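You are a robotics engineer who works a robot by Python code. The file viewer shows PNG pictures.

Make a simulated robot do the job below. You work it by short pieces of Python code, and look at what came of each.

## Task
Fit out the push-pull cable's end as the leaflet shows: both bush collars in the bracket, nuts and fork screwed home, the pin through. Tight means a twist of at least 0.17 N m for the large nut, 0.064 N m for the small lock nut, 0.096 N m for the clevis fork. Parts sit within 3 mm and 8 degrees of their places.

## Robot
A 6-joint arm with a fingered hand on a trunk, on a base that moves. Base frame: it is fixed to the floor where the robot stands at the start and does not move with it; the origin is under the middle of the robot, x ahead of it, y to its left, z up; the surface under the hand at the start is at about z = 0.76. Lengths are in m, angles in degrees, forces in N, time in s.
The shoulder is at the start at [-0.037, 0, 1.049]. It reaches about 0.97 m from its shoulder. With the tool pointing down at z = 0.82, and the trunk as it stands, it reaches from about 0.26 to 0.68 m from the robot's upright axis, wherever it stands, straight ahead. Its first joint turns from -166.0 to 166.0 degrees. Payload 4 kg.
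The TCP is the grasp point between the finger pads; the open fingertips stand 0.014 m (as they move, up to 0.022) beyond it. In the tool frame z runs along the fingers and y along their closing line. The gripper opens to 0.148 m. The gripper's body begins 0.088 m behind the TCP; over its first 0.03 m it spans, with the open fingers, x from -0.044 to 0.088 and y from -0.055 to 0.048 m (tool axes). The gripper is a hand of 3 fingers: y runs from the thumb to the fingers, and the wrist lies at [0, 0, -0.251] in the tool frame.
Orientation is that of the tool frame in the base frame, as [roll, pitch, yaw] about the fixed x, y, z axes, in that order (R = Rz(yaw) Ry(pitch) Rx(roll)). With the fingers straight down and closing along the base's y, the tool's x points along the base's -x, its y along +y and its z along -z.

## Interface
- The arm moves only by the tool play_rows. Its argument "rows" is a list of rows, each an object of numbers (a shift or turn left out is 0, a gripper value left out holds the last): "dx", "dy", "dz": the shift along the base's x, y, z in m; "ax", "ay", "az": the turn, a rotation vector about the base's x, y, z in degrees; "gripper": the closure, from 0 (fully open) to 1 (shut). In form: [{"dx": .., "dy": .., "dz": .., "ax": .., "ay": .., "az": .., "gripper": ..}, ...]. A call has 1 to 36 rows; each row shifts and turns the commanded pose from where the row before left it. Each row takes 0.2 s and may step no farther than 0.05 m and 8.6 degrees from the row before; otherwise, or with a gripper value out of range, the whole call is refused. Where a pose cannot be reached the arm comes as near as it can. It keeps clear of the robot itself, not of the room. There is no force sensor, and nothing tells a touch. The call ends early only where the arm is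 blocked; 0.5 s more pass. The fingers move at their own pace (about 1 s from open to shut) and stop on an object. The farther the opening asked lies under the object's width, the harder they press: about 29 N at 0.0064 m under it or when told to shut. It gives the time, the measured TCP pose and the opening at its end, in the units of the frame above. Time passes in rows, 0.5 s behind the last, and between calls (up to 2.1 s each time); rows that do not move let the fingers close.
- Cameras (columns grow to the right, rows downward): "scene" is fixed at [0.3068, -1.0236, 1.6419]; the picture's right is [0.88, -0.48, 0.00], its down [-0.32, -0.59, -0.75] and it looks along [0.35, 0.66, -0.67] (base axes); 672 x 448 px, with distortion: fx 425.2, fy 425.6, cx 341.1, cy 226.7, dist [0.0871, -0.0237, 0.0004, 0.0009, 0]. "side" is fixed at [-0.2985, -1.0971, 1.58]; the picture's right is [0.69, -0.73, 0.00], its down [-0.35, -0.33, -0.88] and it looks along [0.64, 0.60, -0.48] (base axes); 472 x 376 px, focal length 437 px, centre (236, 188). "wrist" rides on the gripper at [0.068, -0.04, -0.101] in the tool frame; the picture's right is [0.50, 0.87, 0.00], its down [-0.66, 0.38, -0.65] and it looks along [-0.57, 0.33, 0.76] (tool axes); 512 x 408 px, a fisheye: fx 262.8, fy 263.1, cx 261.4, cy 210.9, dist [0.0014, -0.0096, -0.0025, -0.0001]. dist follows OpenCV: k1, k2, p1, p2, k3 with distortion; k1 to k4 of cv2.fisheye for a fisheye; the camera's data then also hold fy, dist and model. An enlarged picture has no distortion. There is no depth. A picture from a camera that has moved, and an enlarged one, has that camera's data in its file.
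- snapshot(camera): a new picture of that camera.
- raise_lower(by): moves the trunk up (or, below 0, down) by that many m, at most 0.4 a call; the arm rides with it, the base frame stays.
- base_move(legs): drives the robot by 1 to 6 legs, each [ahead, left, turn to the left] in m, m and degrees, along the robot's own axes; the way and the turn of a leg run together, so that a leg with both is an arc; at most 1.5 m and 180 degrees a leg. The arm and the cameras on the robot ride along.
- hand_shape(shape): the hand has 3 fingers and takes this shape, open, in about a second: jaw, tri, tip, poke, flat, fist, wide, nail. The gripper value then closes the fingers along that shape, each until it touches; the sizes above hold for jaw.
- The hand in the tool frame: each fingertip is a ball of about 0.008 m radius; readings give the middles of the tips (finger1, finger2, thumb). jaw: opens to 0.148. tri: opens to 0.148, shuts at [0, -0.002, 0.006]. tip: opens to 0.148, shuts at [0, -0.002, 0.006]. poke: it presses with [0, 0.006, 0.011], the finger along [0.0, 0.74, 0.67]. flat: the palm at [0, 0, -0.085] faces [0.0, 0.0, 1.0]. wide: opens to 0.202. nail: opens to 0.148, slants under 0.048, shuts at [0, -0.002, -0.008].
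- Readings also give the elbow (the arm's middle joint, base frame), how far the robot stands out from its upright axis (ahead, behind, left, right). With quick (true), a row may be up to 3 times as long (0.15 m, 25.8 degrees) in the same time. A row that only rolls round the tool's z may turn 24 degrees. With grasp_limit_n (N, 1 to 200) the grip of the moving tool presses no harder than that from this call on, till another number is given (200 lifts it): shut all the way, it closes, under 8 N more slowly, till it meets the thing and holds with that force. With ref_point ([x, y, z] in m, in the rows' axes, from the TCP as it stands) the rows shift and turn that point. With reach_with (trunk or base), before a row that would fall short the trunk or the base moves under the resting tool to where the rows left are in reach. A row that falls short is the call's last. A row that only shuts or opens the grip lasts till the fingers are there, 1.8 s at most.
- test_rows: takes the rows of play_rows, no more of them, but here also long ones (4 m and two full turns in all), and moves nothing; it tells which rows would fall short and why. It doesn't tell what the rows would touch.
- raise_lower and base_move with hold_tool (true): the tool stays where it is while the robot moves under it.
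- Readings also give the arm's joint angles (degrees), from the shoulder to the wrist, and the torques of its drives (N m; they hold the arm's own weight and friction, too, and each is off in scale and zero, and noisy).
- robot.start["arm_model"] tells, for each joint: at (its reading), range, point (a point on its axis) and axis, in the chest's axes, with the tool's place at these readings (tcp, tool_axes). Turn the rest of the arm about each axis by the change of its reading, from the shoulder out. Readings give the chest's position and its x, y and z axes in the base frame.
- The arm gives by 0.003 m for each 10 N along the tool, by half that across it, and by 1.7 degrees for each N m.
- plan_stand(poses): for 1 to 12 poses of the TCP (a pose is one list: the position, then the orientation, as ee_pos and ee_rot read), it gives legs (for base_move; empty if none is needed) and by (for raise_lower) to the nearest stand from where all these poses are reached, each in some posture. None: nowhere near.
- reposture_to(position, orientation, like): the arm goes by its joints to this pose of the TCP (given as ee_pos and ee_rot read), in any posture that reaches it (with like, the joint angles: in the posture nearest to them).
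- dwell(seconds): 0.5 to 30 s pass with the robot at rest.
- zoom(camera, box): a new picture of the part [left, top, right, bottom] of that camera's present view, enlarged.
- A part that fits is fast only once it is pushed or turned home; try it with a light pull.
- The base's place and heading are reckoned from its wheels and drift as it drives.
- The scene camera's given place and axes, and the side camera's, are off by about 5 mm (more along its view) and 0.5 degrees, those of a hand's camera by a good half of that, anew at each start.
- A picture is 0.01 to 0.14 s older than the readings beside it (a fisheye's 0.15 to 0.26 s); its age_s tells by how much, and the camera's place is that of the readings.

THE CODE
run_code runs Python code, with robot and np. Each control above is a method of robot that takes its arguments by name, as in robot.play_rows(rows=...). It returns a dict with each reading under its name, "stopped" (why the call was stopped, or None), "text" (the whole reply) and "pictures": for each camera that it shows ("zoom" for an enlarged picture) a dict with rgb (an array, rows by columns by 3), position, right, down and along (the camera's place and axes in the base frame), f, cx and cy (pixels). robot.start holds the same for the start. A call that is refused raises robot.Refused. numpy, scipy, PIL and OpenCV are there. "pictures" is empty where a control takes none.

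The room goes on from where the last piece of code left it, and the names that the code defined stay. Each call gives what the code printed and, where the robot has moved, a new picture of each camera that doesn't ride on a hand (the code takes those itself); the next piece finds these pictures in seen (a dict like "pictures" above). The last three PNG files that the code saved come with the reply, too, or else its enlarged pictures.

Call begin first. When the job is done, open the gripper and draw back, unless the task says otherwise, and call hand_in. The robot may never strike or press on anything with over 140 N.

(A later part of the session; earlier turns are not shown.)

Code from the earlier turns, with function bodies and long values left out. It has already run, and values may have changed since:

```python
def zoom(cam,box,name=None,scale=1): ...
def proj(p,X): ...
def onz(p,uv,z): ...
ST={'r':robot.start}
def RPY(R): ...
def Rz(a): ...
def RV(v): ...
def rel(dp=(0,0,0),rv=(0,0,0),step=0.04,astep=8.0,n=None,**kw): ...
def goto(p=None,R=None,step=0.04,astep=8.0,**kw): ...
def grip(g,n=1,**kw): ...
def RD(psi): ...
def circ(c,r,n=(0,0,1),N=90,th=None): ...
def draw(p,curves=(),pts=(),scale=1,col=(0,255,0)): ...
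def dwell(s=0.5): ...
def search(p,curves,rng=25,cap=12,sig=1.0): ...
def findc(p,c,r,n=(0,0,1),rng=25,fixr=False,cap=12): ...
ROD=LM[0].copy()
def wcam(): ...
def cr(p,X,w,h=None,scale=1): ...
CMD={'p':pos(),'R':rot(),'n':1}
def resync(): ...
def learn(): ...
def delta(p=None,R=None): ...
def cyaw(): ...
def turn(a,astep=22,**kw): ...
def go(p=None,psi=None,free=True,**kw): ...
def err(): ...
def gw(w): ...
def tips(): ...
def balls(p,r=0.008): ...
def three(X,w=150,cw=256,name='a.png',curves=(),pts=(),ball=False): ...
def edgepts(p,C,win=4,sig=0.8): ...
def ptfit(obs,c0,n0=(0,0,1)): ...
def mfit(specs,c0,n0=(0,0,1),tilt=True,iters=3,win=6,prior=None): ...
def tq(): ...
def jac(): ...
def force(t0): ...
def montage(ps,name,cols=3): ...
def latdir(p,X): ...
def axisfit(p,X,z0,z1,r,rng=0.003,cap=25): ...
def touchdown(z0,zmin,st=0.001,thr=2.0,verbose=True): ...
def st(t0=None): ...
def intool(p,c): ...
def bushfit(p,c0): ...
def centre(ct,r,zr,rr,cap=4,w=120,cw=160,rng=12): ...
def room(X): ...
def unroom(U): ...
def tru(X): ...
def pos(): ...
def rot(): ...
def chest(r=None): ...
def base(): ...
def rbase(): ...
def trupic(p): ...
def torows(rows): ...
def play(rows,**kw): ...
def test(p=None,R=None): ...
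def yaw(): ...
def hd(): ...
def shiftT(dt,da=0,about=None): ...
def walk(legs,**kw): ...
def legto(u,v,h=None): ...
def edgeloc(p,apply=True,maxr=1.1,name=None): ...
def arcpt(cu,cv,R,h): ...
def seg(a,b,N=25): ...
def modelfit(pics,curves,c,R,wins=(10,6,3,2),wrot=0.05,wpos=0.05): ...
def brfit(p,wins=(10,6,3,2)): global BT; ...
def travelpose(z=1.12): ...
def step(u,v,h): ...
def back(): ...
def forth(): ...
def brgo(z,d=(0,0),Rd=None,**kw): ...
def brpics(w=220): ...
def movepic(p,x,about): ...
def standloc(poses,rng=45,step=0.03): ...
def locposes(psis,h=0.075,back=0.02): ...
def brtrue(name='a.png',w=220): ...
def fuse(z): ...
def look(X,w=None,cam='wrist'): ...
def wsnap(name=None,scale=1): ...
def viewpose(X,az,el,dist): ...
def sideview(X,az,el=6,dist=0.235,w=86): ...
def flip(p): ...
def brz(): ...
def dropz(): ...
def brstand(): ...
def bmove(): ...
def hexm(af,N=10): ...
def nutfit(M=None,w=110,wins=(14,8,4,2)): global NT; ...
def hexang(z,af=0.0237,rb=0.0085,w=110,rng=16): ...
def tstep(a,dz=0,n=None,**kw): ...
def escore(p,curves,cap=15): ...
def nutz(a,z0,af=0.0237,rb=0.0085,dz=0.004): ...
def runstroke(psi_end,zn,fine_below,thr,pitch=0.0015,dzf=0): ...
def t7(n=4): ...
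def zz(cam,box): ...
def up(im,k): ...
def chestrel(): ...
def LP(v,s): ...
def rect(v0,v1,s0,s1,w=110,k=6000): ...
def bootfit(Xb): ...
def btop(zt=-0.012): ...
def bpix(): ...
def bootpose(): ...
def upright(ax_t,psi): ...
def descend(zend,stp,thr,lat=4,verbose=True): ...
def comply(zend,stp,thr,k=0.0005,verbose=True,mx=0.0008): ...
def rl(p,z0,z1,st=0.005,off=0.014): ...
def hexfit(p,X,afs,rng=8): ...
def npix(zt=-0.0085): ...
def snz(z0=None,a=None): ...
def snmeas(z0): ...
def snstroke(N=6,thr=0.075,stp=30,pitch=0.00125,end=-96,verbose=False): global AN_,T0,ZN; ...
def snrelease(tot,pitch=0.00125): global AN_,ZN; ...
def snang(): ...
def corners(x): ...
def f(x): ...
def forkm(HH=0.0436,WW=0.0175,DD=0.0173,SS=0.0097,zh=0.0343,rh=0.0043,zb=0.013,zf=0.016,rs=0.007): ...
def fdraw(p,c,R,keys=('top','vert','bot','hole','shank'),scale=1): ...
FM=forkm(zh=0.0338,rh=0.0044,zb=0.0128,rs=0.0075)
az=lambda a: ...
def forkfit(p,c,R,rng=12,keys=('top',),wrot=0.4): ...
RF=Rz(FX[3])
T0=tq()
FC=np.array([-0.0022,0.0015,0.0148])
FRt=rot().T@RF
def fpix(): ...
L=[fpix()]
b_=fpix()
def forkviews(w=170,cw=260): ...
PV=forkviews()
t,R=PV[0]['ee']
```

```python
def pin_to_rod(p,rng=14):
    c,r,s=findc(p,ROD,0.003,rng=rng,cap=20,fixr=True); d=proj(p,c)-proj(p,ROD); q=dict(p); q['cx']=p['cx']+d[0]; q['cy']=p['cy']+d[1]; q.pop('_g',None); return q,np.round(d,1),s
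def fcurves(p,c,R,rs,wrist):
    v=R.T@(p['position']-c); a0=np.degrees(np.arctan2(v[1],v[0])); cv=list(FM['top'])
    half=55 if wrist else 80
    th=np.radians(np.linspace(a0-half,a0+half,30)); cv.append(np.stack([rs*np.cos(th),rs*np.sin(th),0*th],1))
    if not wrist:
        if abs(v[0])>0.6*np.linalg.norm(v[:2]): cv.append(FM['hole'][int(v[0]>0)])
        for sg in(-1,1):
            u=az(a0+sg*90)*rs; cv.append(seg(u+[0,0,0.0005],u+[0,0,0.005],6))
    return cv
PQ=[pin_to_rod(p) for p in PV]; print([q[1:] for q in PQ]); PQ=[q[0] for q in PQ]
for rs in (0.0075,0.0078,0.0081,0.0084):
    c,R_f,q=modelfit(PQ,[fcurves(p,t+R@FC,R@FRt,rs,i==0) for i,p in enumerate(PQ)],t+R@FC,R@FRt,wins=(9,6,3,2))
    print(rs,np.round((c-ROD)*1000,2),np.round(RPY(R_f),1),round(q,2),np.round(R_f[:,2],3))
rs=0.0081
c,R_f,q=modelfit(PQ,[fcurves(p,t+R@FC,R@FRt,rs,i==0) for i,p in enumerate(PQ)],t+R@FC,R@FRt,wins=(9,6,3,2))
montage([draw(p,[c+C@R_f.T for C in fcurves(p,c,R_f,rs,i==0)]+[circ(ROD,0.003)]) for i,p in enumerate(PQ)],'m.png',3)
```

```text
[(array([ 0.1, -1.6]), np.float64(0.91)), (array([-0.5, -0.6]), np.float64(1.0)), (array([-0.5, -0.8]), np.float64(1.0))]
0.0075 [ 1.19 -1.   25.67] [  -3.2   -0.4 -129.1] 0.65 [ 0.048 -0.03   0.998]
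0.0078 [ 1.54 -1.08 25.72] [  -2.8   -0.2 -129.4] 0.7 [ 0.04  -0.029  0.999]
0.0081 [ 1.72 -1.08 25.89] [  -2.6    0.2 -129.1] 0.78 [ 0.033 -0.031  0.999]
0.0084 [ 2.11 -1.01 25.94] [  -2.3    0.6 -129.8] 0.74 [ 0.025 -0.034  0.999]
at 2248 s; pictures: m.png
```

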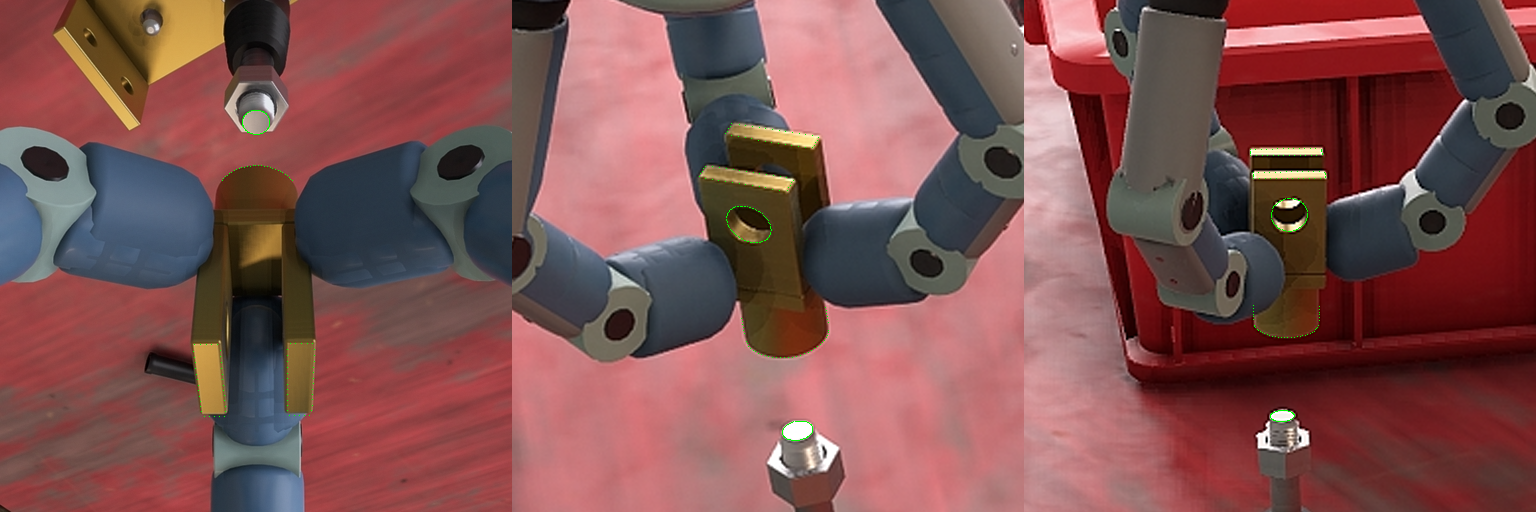

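```python
def mv(dp=(0,0,0),rv=(0,0,0),about=None,step=0.01,astep=8.0,**kw):
    """shift by dp and turn by rv about a point, along the true arc"""
    about=CMD['p'].copy() if about is None else np.array(about,float); dp=np.array(dp,float); rv=np.array(rv,float)
    r0=CMD['p']-about; n=max(1,int(np.ceil(max(np.linalg.norm(rv)/astep,(np.linalg.norm(dp)+np.linalg.norm(np.cross(np.radians(rv),r0)))/step)-1e-9)))
    rows=[]; last=r0
    for k in range(1,n+1):
        cur=RV(rv*k/n)@r0+dp*k/n; d=cur-last; last=cur
        rows.append(dict(dx=d[0],dy=d[1],dz=d[2],ax=rv[0]/n,ay=rv[1]/n,az=rv[2]/n))
    return play(rows,**kw)
def levelrv(n): v=np.cross(n,[0,0,1]); return np.degrees(v)
FM['shank']=[circ([0,0,0],0.0081)]
FC=R.T@(c-t); FRt=R.T@R_f; print(FC)
def forkpose(name='m.png',ref='top'):
    global FC,FRt
    PV=forkviews(); t,R=PV[0]['ee']
    PQ=[]
    for p in PV:
        if ref=='top': q,d,s=pin_to_rod(p,rng=8)
        else:
            cv_=[np.r_[ROD[:2],0.9775]+C@Rz(21.4).T for C in hexm(0.0127)]
            a,l,ra=axisfit(p,ROD,0.957,0.967,0.0037,rng=0.002); d=proj(p,np.r_[ROD[:2],0.962]+l*a)-proj(p,np.r_[ROD[:2],0.962]); q=dict(p); q['cx']=p['cx']+d[0]; q['cy']=p['cy']+d[1]
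        PQ.append(q)
    c,R_f,q=modelfit(PQ,[fcurves(p,t+R@FC,R@FRt,0.0081,i==0) for i,p in enumerate(PQ)],t+R@FC,R@FRt,wins=(9,6,3,2))
    print('bottom',np.round((c-ROD)*1000,2),'axis',np.round(np.degrees(R_f[:2,2]),1),'yaw',round(RPY(R_f)[2]%180,1),round(q,2),'tool',np.round(R.T@(c-t)*1000,1))
    montage([draw(p,[c+C@R_f.T for C in fcurves(p,c,R_f,0.0081,i==0)]+[circ(ROD,0.003)]) for i,p in enumerate(PQ)],name,3)
    return c,R_f
mv(ROD+[0,0,0.012]-c,levelrv(R_f[:,2]),about=c); dwell()
c,R_f=forkpose('a.png')
mv(ROD+[0,0,0.003]-c,levelrv(R_f[:,2])*0.7,about=c); dwell()
c,R_f=forkpose(ref='shaft')
```

```text
[-0.0014  0.0006  0.0154]
bottom [-0.71  1.19 11.9 ] axis [ 0.5 -0.1] yaw 51.0 0.69 tool [-0.3  0.4 15.2]
bottom [0.14 0.35 3.58] axis [-0.6  0.4] yaw 50.0 0.82 tool [-0.9  0.2 14.9]
at 2251 s; pictures: scene, side, a.png, m.png
```

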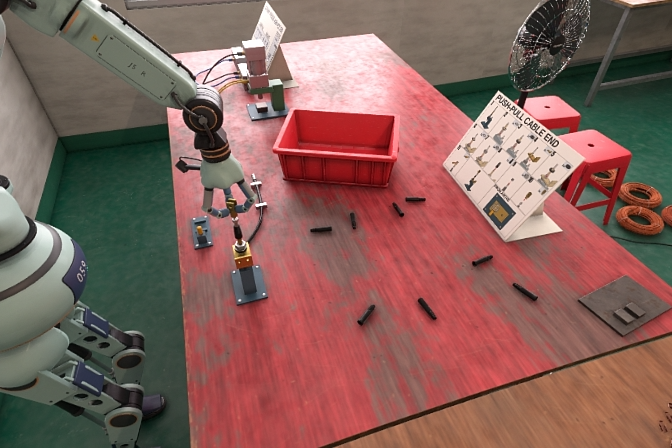

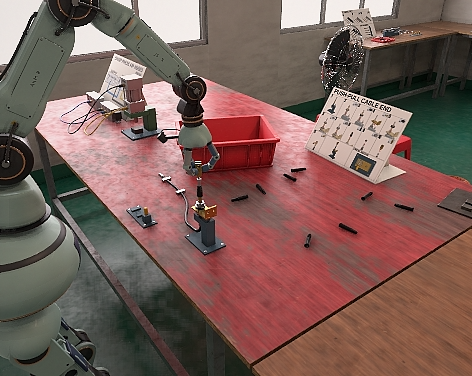

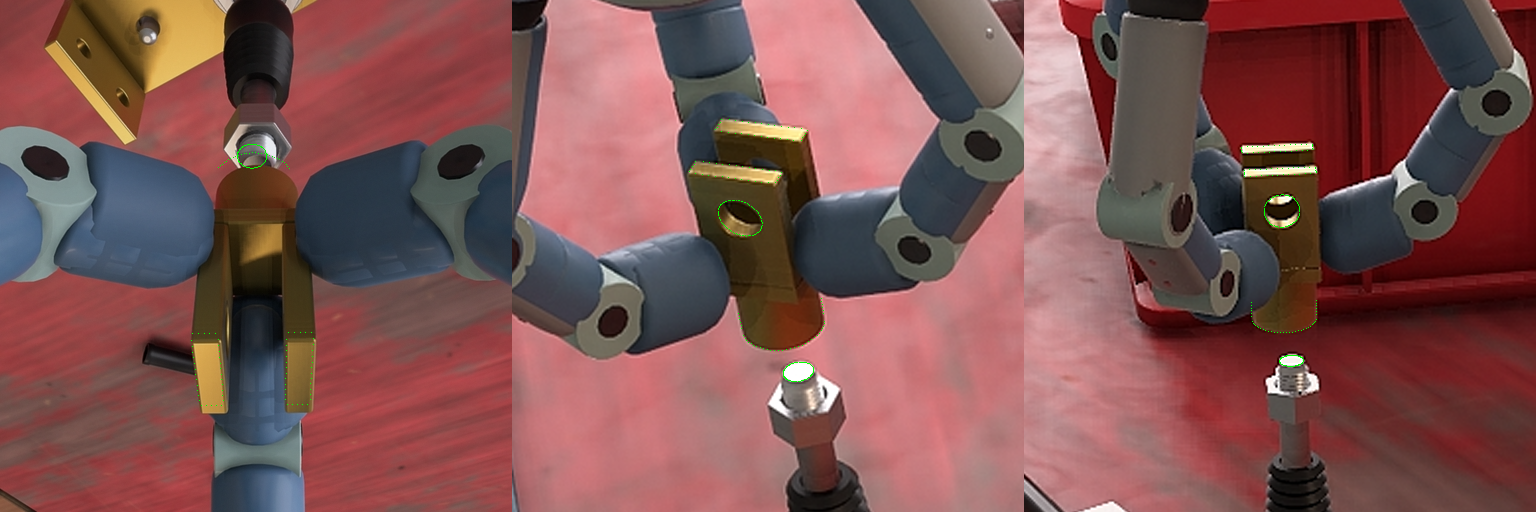

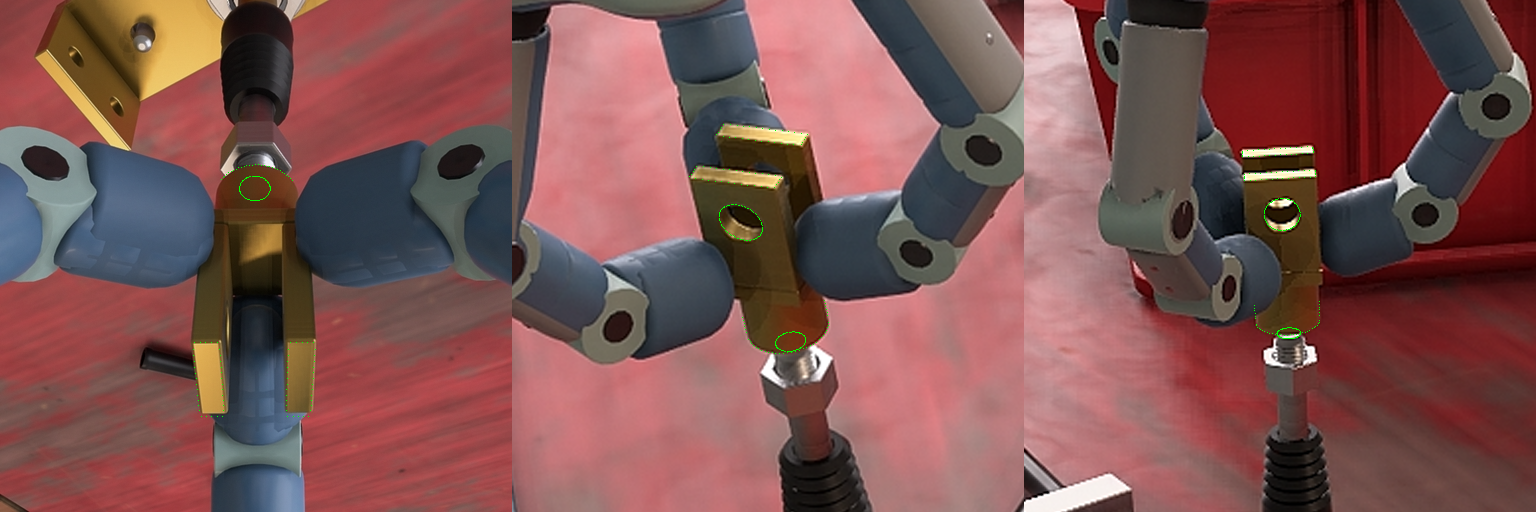

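```python
T0=tq(); dwell(); T0=(T0+tq())/2
for i in range(11):
    rel((0,0,-0.001)); dwell(); F=force(T0); print(round(CMD['p'][2],4),np.round(F,1),end=' ')
    c,R_f=forkpose(ref='shaft')
    if F[2]>1.3: break
    e=(c-ROD)[:2]
    if c[2]>ROD[2]+0.0005 and np.linalg.norm(e)>0.0006: rel((-e[0]*0.7,-e[1]*0.7,0))
```

```text
1.0001 [ 0.1 -0.  -0.6] bottom [-0.4  -0.66  3.41] axis [-0.7  0.9] yaw 49.5 0.76 tool [-1.1  0.7 15.2]
0.9991 [-0.8 -1.4 -0.4] bottom [0.07 0.22 0.48] axis [-0.   0.1] yaw 52.2 0.74 tool [-0.9  0.6 15.5]
0.9981 [ 0.4 -0.3  1.6] bottom [-0.04  0.3   0.42] axis [ 0.3 -0.2] yaw 51.8 0.76 tool [-0.8  0.8 14.9]
at 2255 s; pictures: scene, side, m.png
```

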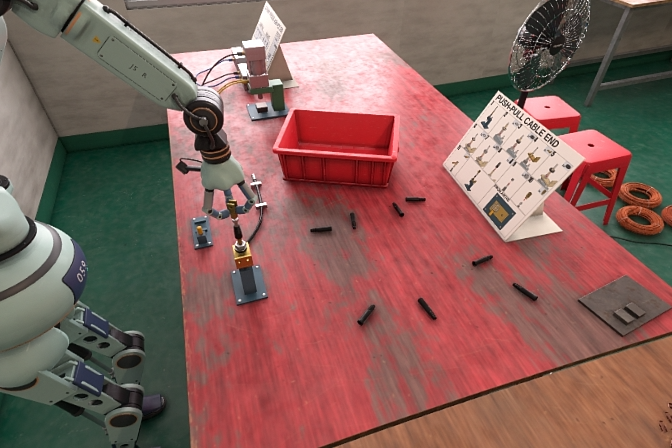

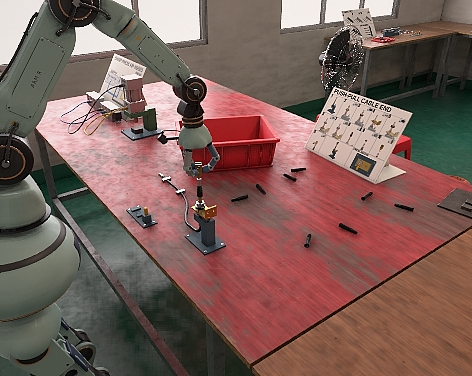

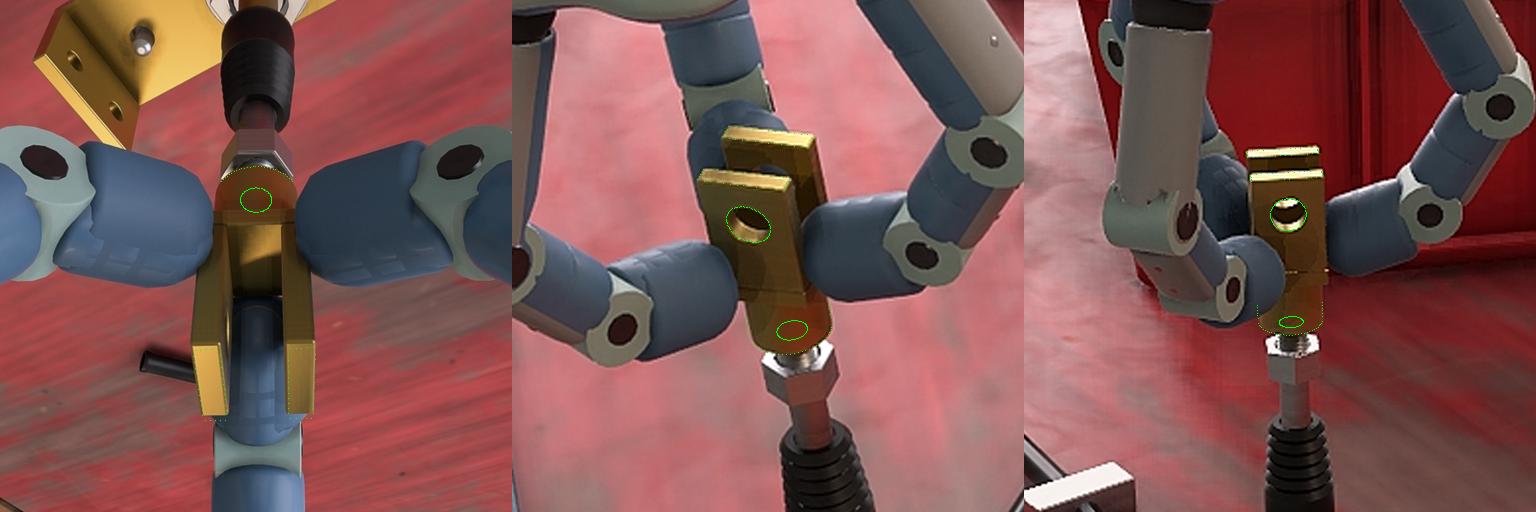

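```python
AXP=CMD['p']+CMD['R']@np.array([-0.0009,0.0007,0.015]); print(AXP-ROD)
def fstep(a,dz):
    mv((0,0,dz),(0,0,a),about=AXP,astep=8); dwell(); F=force(T0); print('psi',round(cyaw(),1),'z',round(CMD['p'][2],4),'t7',tq()[6],np.round(F,1),ST['r']['grip_width']); return F
for i in range(5):
    F=fstep(-40,-0.00014)
    if abs(tq()[6])>0.08 or np.linalg.norm(F)>9: break
print(fpix()[:2])
for i in range(3):
    rel((0,0,0.001)); dwell(); F=force(T0); print(round(CMD['p'][2],4),np.round(F,1))
    if F[2]<-1.8: break
PV=forkviews(); montage(PV,'m.png',3)
```

```text
[ 0.0005 -0.0003 -0.0007]
psi 69.9 z 0.9979 t7 0.01 [ 1.2  0.1 -0.8] 0.0193
psi 29.9 z 0.9978 t7 0.01 [ 1.2  0.1 -0.8] 0.0192
psi -10.1 z 0.9977 t7 0.0 [ 0.8 -0.  -1.8] 0.0191
psi -50.1 z 0.9975 t7 0.0 [ 1.1  0.1 -2.4] 0.0188
psi -90.1 z 0.9974 t7 0.0 [-0.8 -1.1 -0.8] 0.0188
(array([251.7, 322.9]), np.float64(1.0))
0.9984 [-0.7 -1.3 -0.6]
0.9994 [-2.2 -2.5 -1.6]
1.0004 [-1.6 -1.1 -4. ]
at 2267 s; pictures: scene, side, m.png
```

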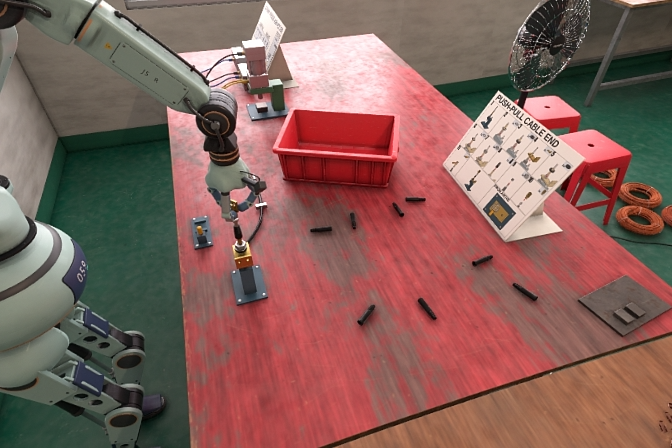

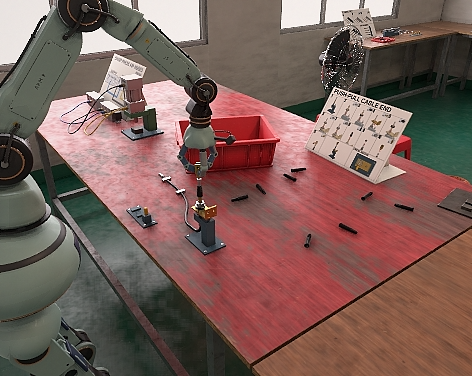

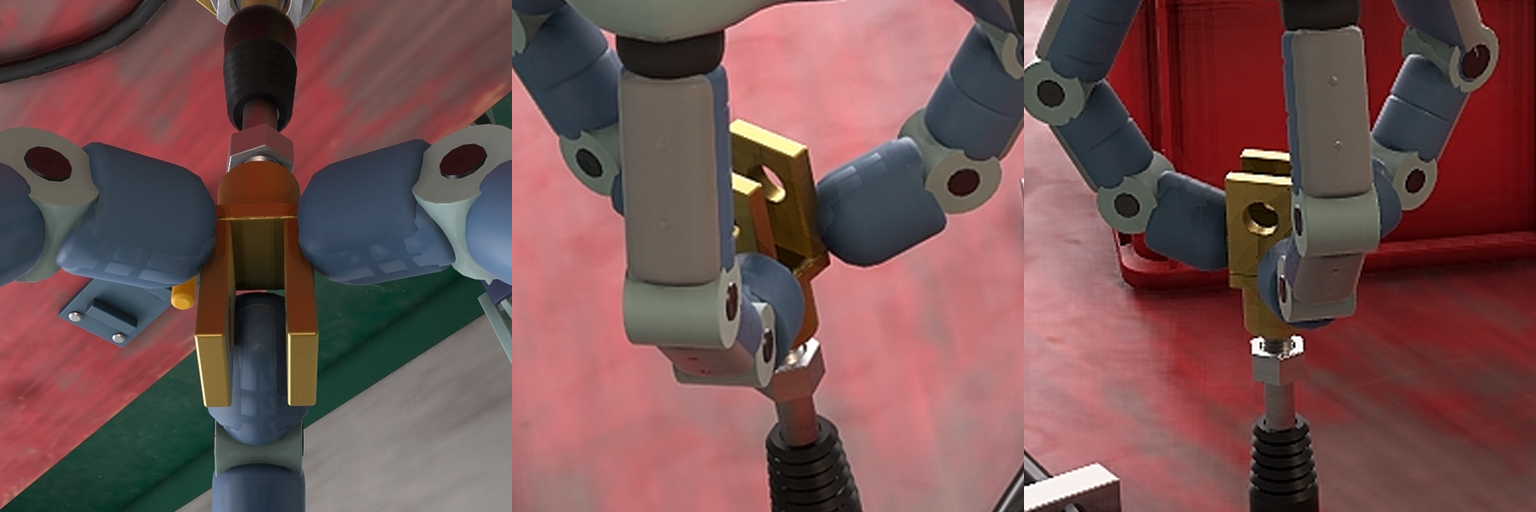

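```python
rel((0,0,-0.0025)); dwell(); print(force(T0))
grip(gw(0.024),2); dwell(); montage(forkviews(),'a.png',3)
grip(gw(0.036),1)
AXF=AXP[:2]*0.5+ROD[:2]*0.5
goto(np.r_[AXF,0.998],RD(-90),astep=2); turn(200); dwell()
YF=(-90.1-60)%180; ZF=0.9835
def fmeas(name=None):
    """fork on the rod: heading and height of its lower end"""
    X=np.r_[ROD[:2],ZF]; c0=X+[0,0,0.025]
    P_=[look(c0,170),cr(look(c0,cam='scene'),c0,260,260,512/260),cr(look(c0,cam='side'),c0,260,260,512/260)]
    best=None
    for a in YF+np.arange(-24,25,3):
        sh,sc=search(P_[0],[X+C@Rz(a).T for C in FM['top']],rng=14)
        if best is None or sc>best[0]: best=(sc,a,sh)
    top=X+[0,0,0.0436]; c=X+onz(P_[0],proj(P_[0],top)+best[2],top[2])-top
    c,R_f,q=modelfit(P_[:1],[FM['top']],c,Rz(best[1]),wins=(4,3,2),wrot=0.3,wpos=0.5); yaw=RPY(R_f)[2]
    out=[]
    for p in P_[1:]:
        zs=ZF+np.arange(-0.002,0.002,0.0001)
        sc=[max(escore(p,[np.r_[ROD[:2],z]+latdir(p,ROD)*o+C@Rz(yaw).T for C in fcurves(p,X,Rz(yaw),0.0081,False)],25) for o in(-0.0003,0,0.0003)) for z in zs]
        out.append((round(float(zs[np.argmax(sc)]),4),round(float(max(sc)),2)))
    z=np.mean([o[0] for o in out])
    if name: montage([fdraw(P_[0],c,R_f,('top',))]+[draw(p,[np.r_[ROD[:2],z]+C@Rz(yaw).T for C in fcurves(p,X,Rz(yaw),0.0081,False)]) for p in P_[1:]],name,3)
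    print('fork yaw',round(yaw%180,1),round(q,2),'z',out); return yaw%180,z
YF,ZF=fmeas('m.png')
```

```text
[-0.2105 -1.0996 -1.    ]
fork yaw 31.1 0.93 z [(0.9838, 0.73), (0.9836, 0.74)]
at 2274 s; pictures: scene, side, a.png, m.png
```

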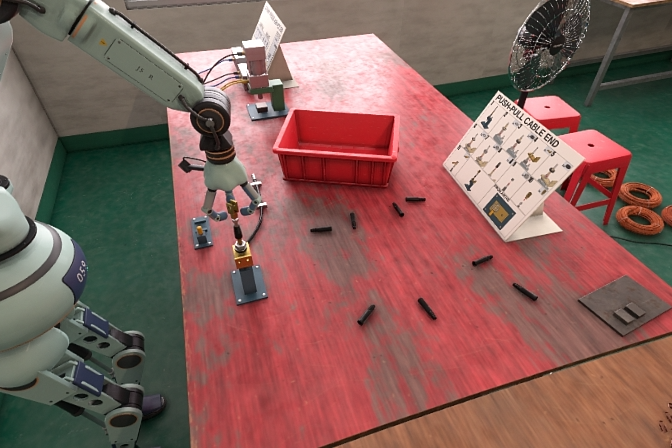

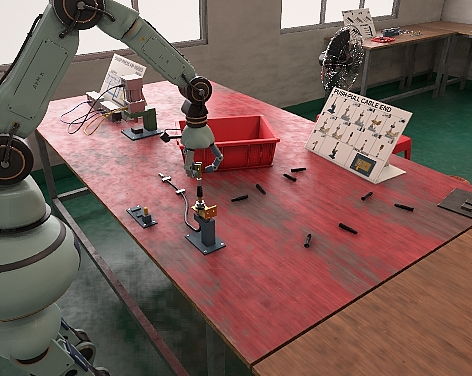

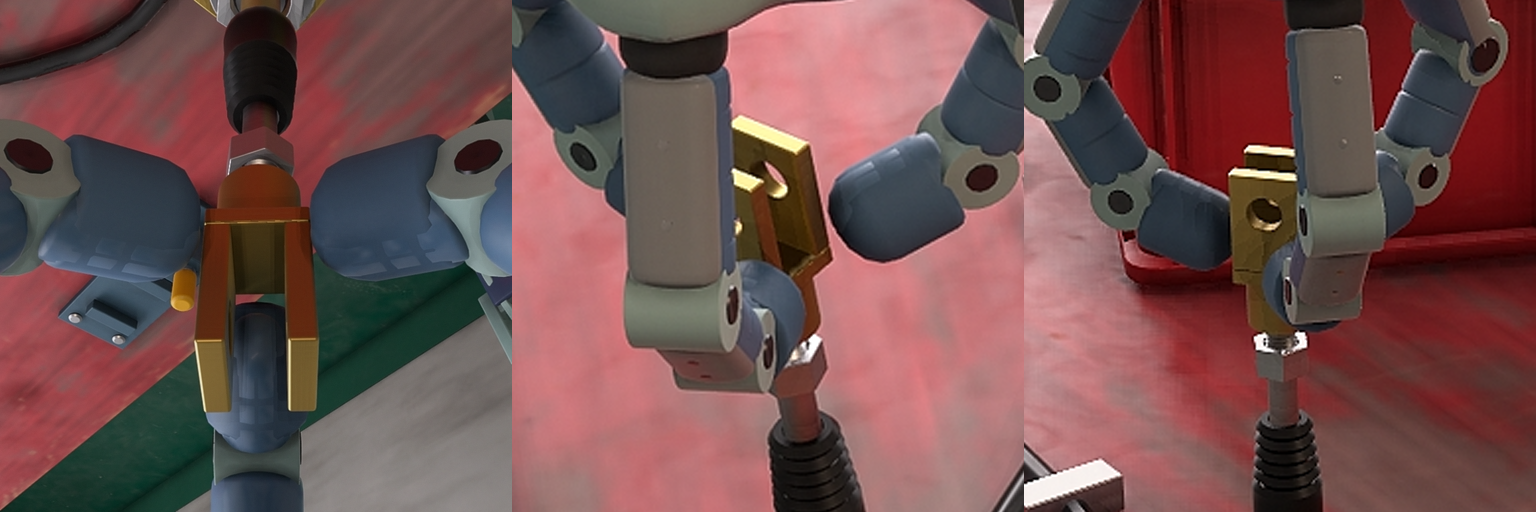

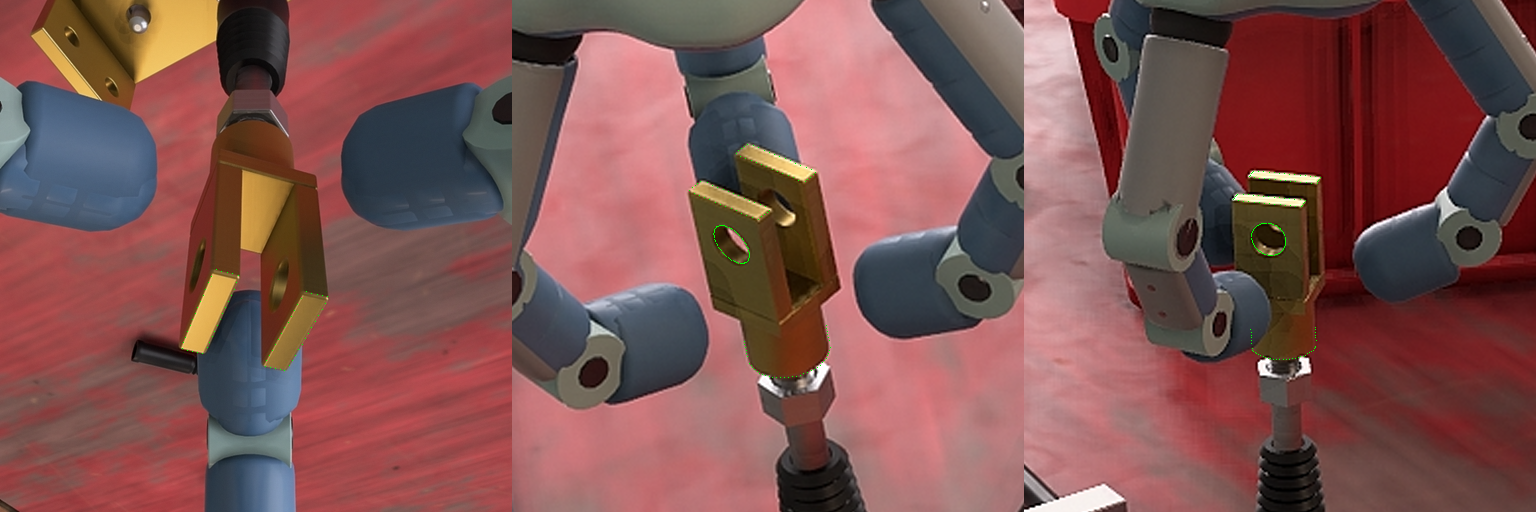

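```python
TOT=51.8+180-31.1
def fgrip(N,top=238):
    global T0,AXP
    psi=YF+60
    while psi>top: psi-=60
    while psi+60<=top: psi+=60
    a3=[a for a in (psi+90,psi-30,psi+210) if abs((a-YF-90+90)%180-90)<1][0]
    AXP=np.r_[AXF,ZF]
    go(np.r_[AXF-az(a3)[:2]*0.0014,ZF+0.0145],psi,step=0.005); T0=tq(); dwell(); T0=(T0+tq())/2
    grip(gw(0.026),1,grasp_limit_n=N); grip(gw(0.022),1); grip(gw(0.010),2); dwell()
    print('grip',ST['r']['grip_width'],np.round(force(T0),1),'psi',round(psi,1))
def fstroke(N=7,thr=0.05,stp=32,end=-97,pitch=0.00125):
    fgrip(N); ts=[]; hit=False; tot=0
    while cyaw()-stp>=end:
        mv((0,0,-pitch*stp/360),(0,0,-stp),about=AXP,astep=8); dwell(); tot+=stp
        t=tq()[6]; F=force(T0)
        if t>thr-0.02: t=(t+2*t7(2))/3
        ts.append((round(float(t),3),round(float(F[2]),1),round(float(np.hypot(*F[:2])),1)))
        if t>thr or np.linalg.norm(F)>10: hit=True; break
    print(ts); return hit,tot
def frelease(tot,name='m.png'):
    global YF,ZF,TOT
    grip(gw(0.036),2); goto(np.r_[AXF,CMD['p'][2]]); turn(110-cyaw()); dwell()
    y0=YF; YF=(YF-tot)%180; ZF-=0.00125*tot/360; ye=YF
    YF,ZF=fmeas(name); lag=(YF-ye+90)%180-90; TOT+=tot-lag; print('lag',round(lag,1),'TOT',round(TOT,1))
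for k in range(4):
    hit,tot=fstroke()
    if hit: break
    frelease(tot)
print(hit)
```

```text
grip 0.0192 [-0.2  0.2  0.3] psi 211.1
[(0.0, 1.9, 3.2), (-0.01, -0.3, 0.5), (0.0, -0.2, 3.4), (-0.01, -0.8, 1.0), (0.02, -0.2, 0.2), (0.01, 0.3, 1.4), (-0.01, 0.7, 1.4), (0.0, 0.8, 1.5), (0.03, -1.1, 1.5)]
fork yaw 106.7 0.79 z [(0.9826, 0.73), (0.9826, 0.79)]
lag 3.5 TOT 485.2
grip 0.018 [-1.   0.7  0.1] psi 226.7
[(0.01, -0.3, 0.6), (0.02, 1.5, 3.2), (-0.02, -0.2, 0.6), (0.0, 0.4, 1.3), (0.037, -0.7, 3.5), (0.037, -0.1, 3.6), (0.01, -2.5, 4.0), (0.01, -0.5, 3.1), (0.0, -0.1, 0.2), (0.0, -1.2, 0.6)]
fork yaw 149.4 0.95 z [(0.9815, 0.84), (0.9817, 0.79)]
lag 2.8 TOT 802.4
grip 0.0184 [-0.7  1.  -0.5] psi 209.4
[(0.01, -1.8, 0.9), (0.04, -1.1, 4.3), (0.03, -1.2, 3.5), (0.0, -1.2, 0.9), (0.01, -2.3, 1.7), (0.01, -3.1, 1.2), (-0.01, -2.1, 0.4), (0.037, -2.1, 1.0), (0.01, -1.9, 1.1)]
fork yaw 44.8 0.74 z [(0.9806, 0.71), (0.9806, 0.79)]
lag 3.4 TOT 1087.0
grip 0.0184 [-0.5  0.9  1.3] psi 224.8
[(-0.01, 0.0, 0.8), (0.0, 2.4, 3.6), (0.02, 2.2, 4.9), (0.02, 1.7, 3.4), (0.02, 0.4, 2.6), (-0.02, -0.6, 2.9), (-0.02, -0.7, 0.5), (-0.01, 0.2, 1.5), (0.0, 0.1, 1.1), (0.01, 0.3, 1.3)]
fork yaw 82.2 0.69 z [(0.9794, 0.75), (0.9795, 0.67)]
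lag -2.6 TOT 1409.7
False
at 2390 s; pictures: scene, side, m.png
```

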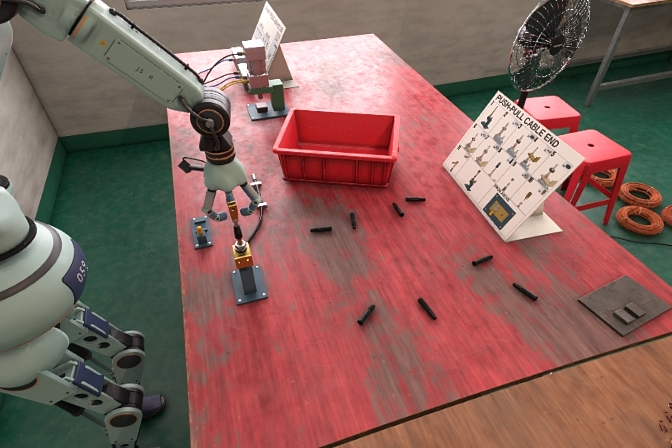

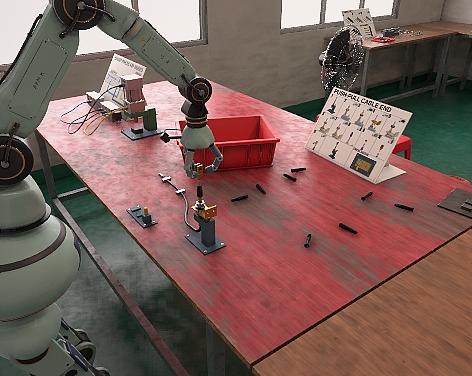

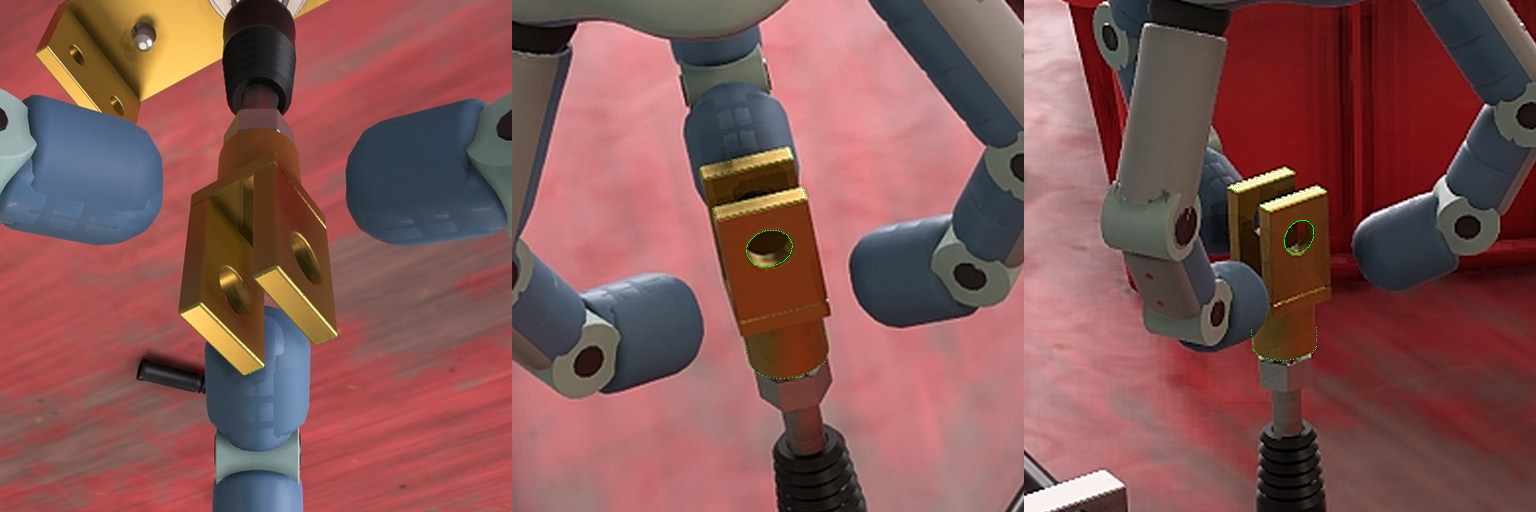

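```python
hit,tot=fstroke(thr=0.06)
if not hit:
    frelease(tot)
    hit,tot=fstroke(thr=0.055,stp=12)
print(hit,tot,cyaw(),'fork about',(YF-tot)%180,'TOT',TOT+tot)
montage(forkviews(),'a.png',3)
```

```text
grip 0.0175 [ 0.1  0.3 -0.9] psi 202.2
[(0.0, 1.6, 2.8), (-0.01, -0.0, 0.9), (0.0, -0.5, 0.8), (0.03, -1.5, 1.7), (0.037, -1.4, 3.9), (0.03, -0.9, 4.6), (0.02, -0.7, 4.7), (-0.01, -1.3, 1.3), (0.03, -2.5, 0.3)]
fork yaw 157.0 0.97 z [(0.9784, 0.77), (0.9787, 0.75)]
lag 2.8 TOT 1694.9
grip 0.0216 [-2.  -0.1  1.1] psi 217.0
[(0.01, 0.2, 0.7), (0.01, 0.3, 0.6), (0.01, 0.7, 2.6), (0.0, -0.1, 1.1), (0.02, 2.2, 3.2), (0.02, 0.1, 0.4), (0.03, 1.2, 2.2), (0.03, 1.5, 0.5), (0.063, -0.8, 3.4)]
True 108 108.97884450409586 fork about 48.98008321015524 TOT 1802.863160969307
at 2437 s; pictures: scene, side, m.png, a.png
```

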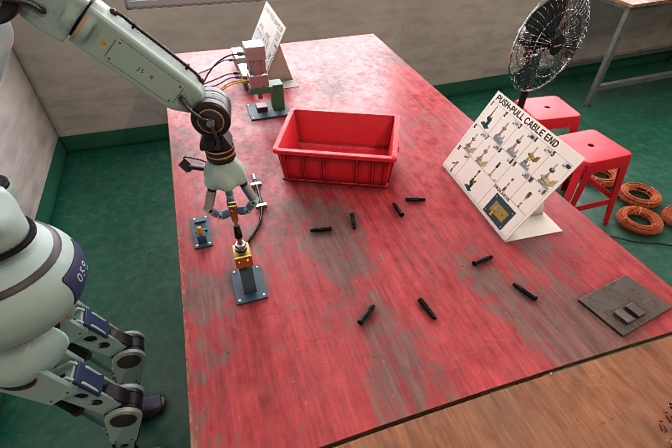

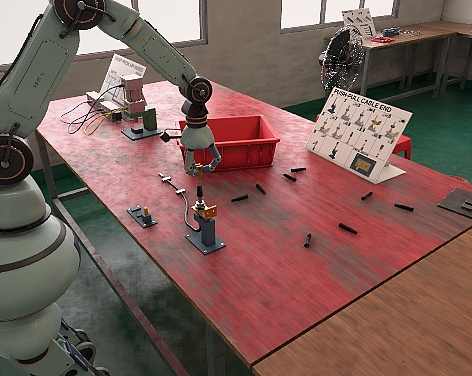

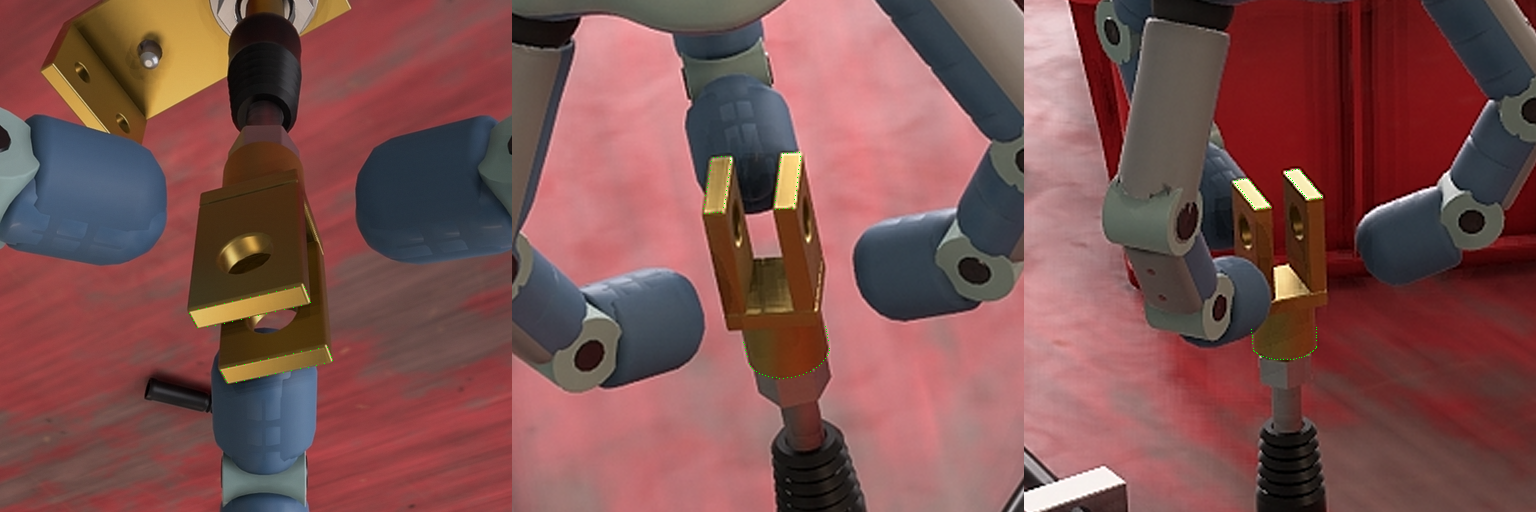

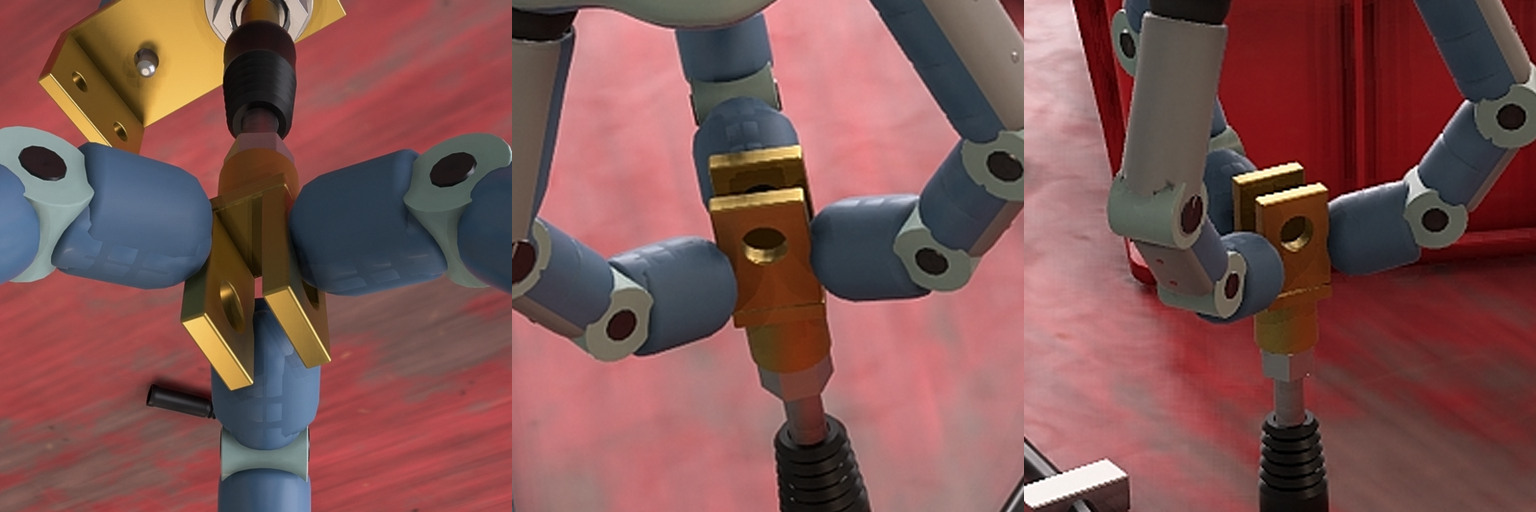

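```python
frelease(tot-27,'a.png')
def fyaw_in():
    """heading of the held fork by the wrist picture"""
    X=np.r_[ROD[:2],ZF]; p=look(X+[0,0,0.03],170); best=None; y0=YG-(PG-cyaw())
    for a in y0+np.arange(-9,40,3):
        sh,sc=search(p,[X+C@Rz(a).T for C in FM['top']],rng=14)
        if best is None or sc>best[0]: best=(sc,a,sh)
    top=X+[0,0,0.0436]; c=X+onz(p,proj(p,top)+best[2],top[2])-top
    c,R_f,q=modelfit([p],[FM['top']],c,Rz(best[1]),wins=(4,3,2),wrot=0.3,wpos=0.5); y=RPY(R_f)[2]
    return y%180,(y-y0+90)%180-90,q
fgrip(14); YG=YF; PG=cyaw(); z7=0.012
print(t7(3),fyaw_in())
for i in range(14):
    mv((0,0,-0.00002),(0,0,-6),about=AXP); t=t7(3); y,lag,q=fyaw_in()
    print('psi',round(cyaw(),1),'t7',round(t-z7,3),'fork',round(y,1),'lag',round(lag,1),round(q,2),np.round(force(T0),1))
    if t-z7>0.085 or lag>22: break
montage(forkviews(),'m.png',3)
```

```text
fork yaw 72.2 0.69 z [(0.9782, 0.71), (0.9782, 0.71)]
lag -3.8 TOT 1779.7
grip 0.0196 [-1.3  1.5  0.4] psi 192.2
0.0 (np.float64(72.74384433438014), np.float64(0.5800178987081921), 0.828125)
psi 186.2 t7 0.038 fork 73.2 lag 7.0 0.65 [-0.7 -0.7 -3.2]
psi 180.2 t7 0.091 fork 69.0 lag 8.9 0.65 [-1.5 -1.4 -2.2]
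at 2452 s; pictures: scene, side, a.png, m.png
```

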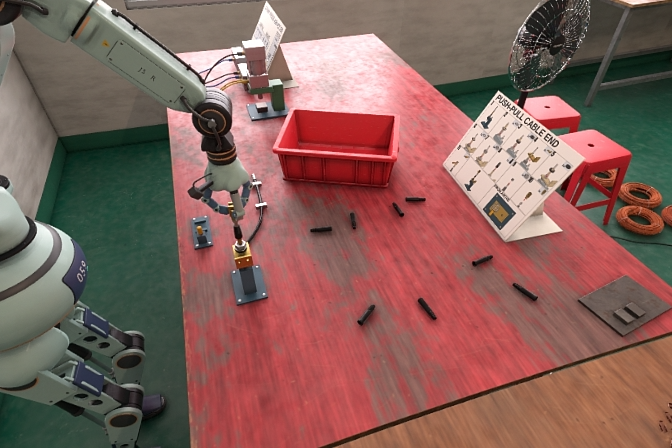

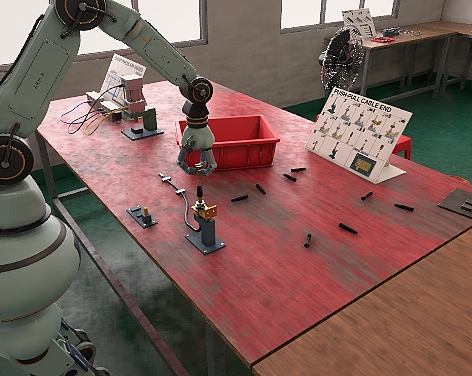

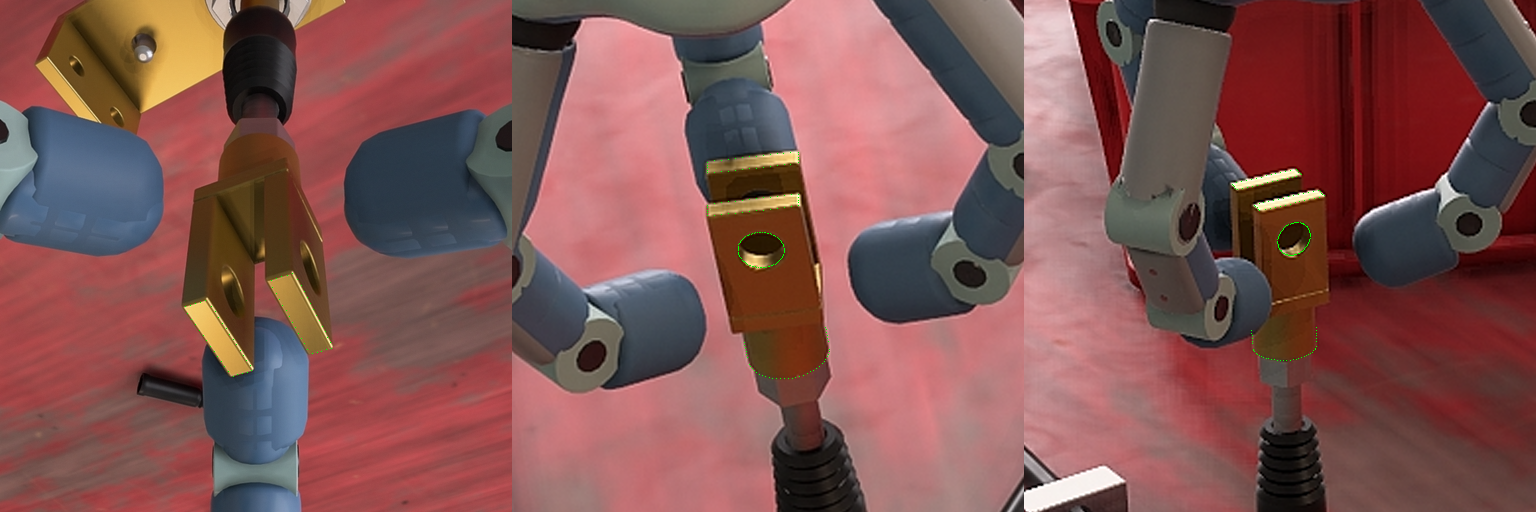

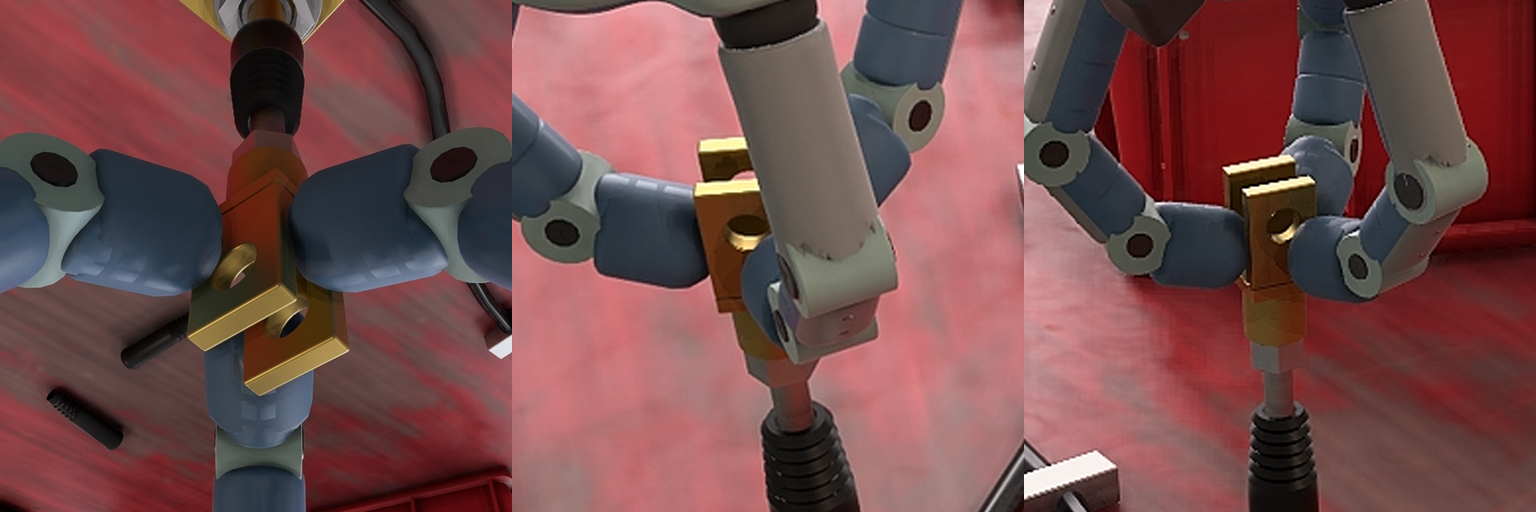

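```python
for i in range(10):
    mv((0,0,-0.00001),(0,0,-4),about=AXP); t=t7(5); y,lag,q=fyaw_in()
    print('psi',round(cyaw(),1),'t7',round(t-z7,3),'fork',round(y,1),'lag',round(lag,1),round(q,2),np.round(force(T0),1))
    if t-z7>0.15 or lag>26: break
frelease(PG-cyaw()-lag,'m.png')
```

```text
psi 176.2 t7 0.11 fork 65.5 lag 9.3 0.69 [-1.9 -1.3 -3.7]
psi 172.2 t7 0.132 fork 62.1 lag 9.9 0.69 [-1.2 -1.5 -3.2]
psi 168.2 t7 0.146 fork 59.2 lag 11.1 0.69 [-1.4 -1.  -1.6]
psi 164.2 t7 0.132 fork 59.3 lag 15.1 0.69 [-4.1 -0.4 -0.4]
psi 160.2 t7 0.152 fork 58.9 lag 18.8 0.65 [-3.9 -0.2 -0.1]
fork yaw 58.4 0.66 z [(0.9781, 0.67), (0.9781, 0.74)]
lag -0.5 TOT 1793.5
at 2472 s; pictures: scene, side, m.png
```

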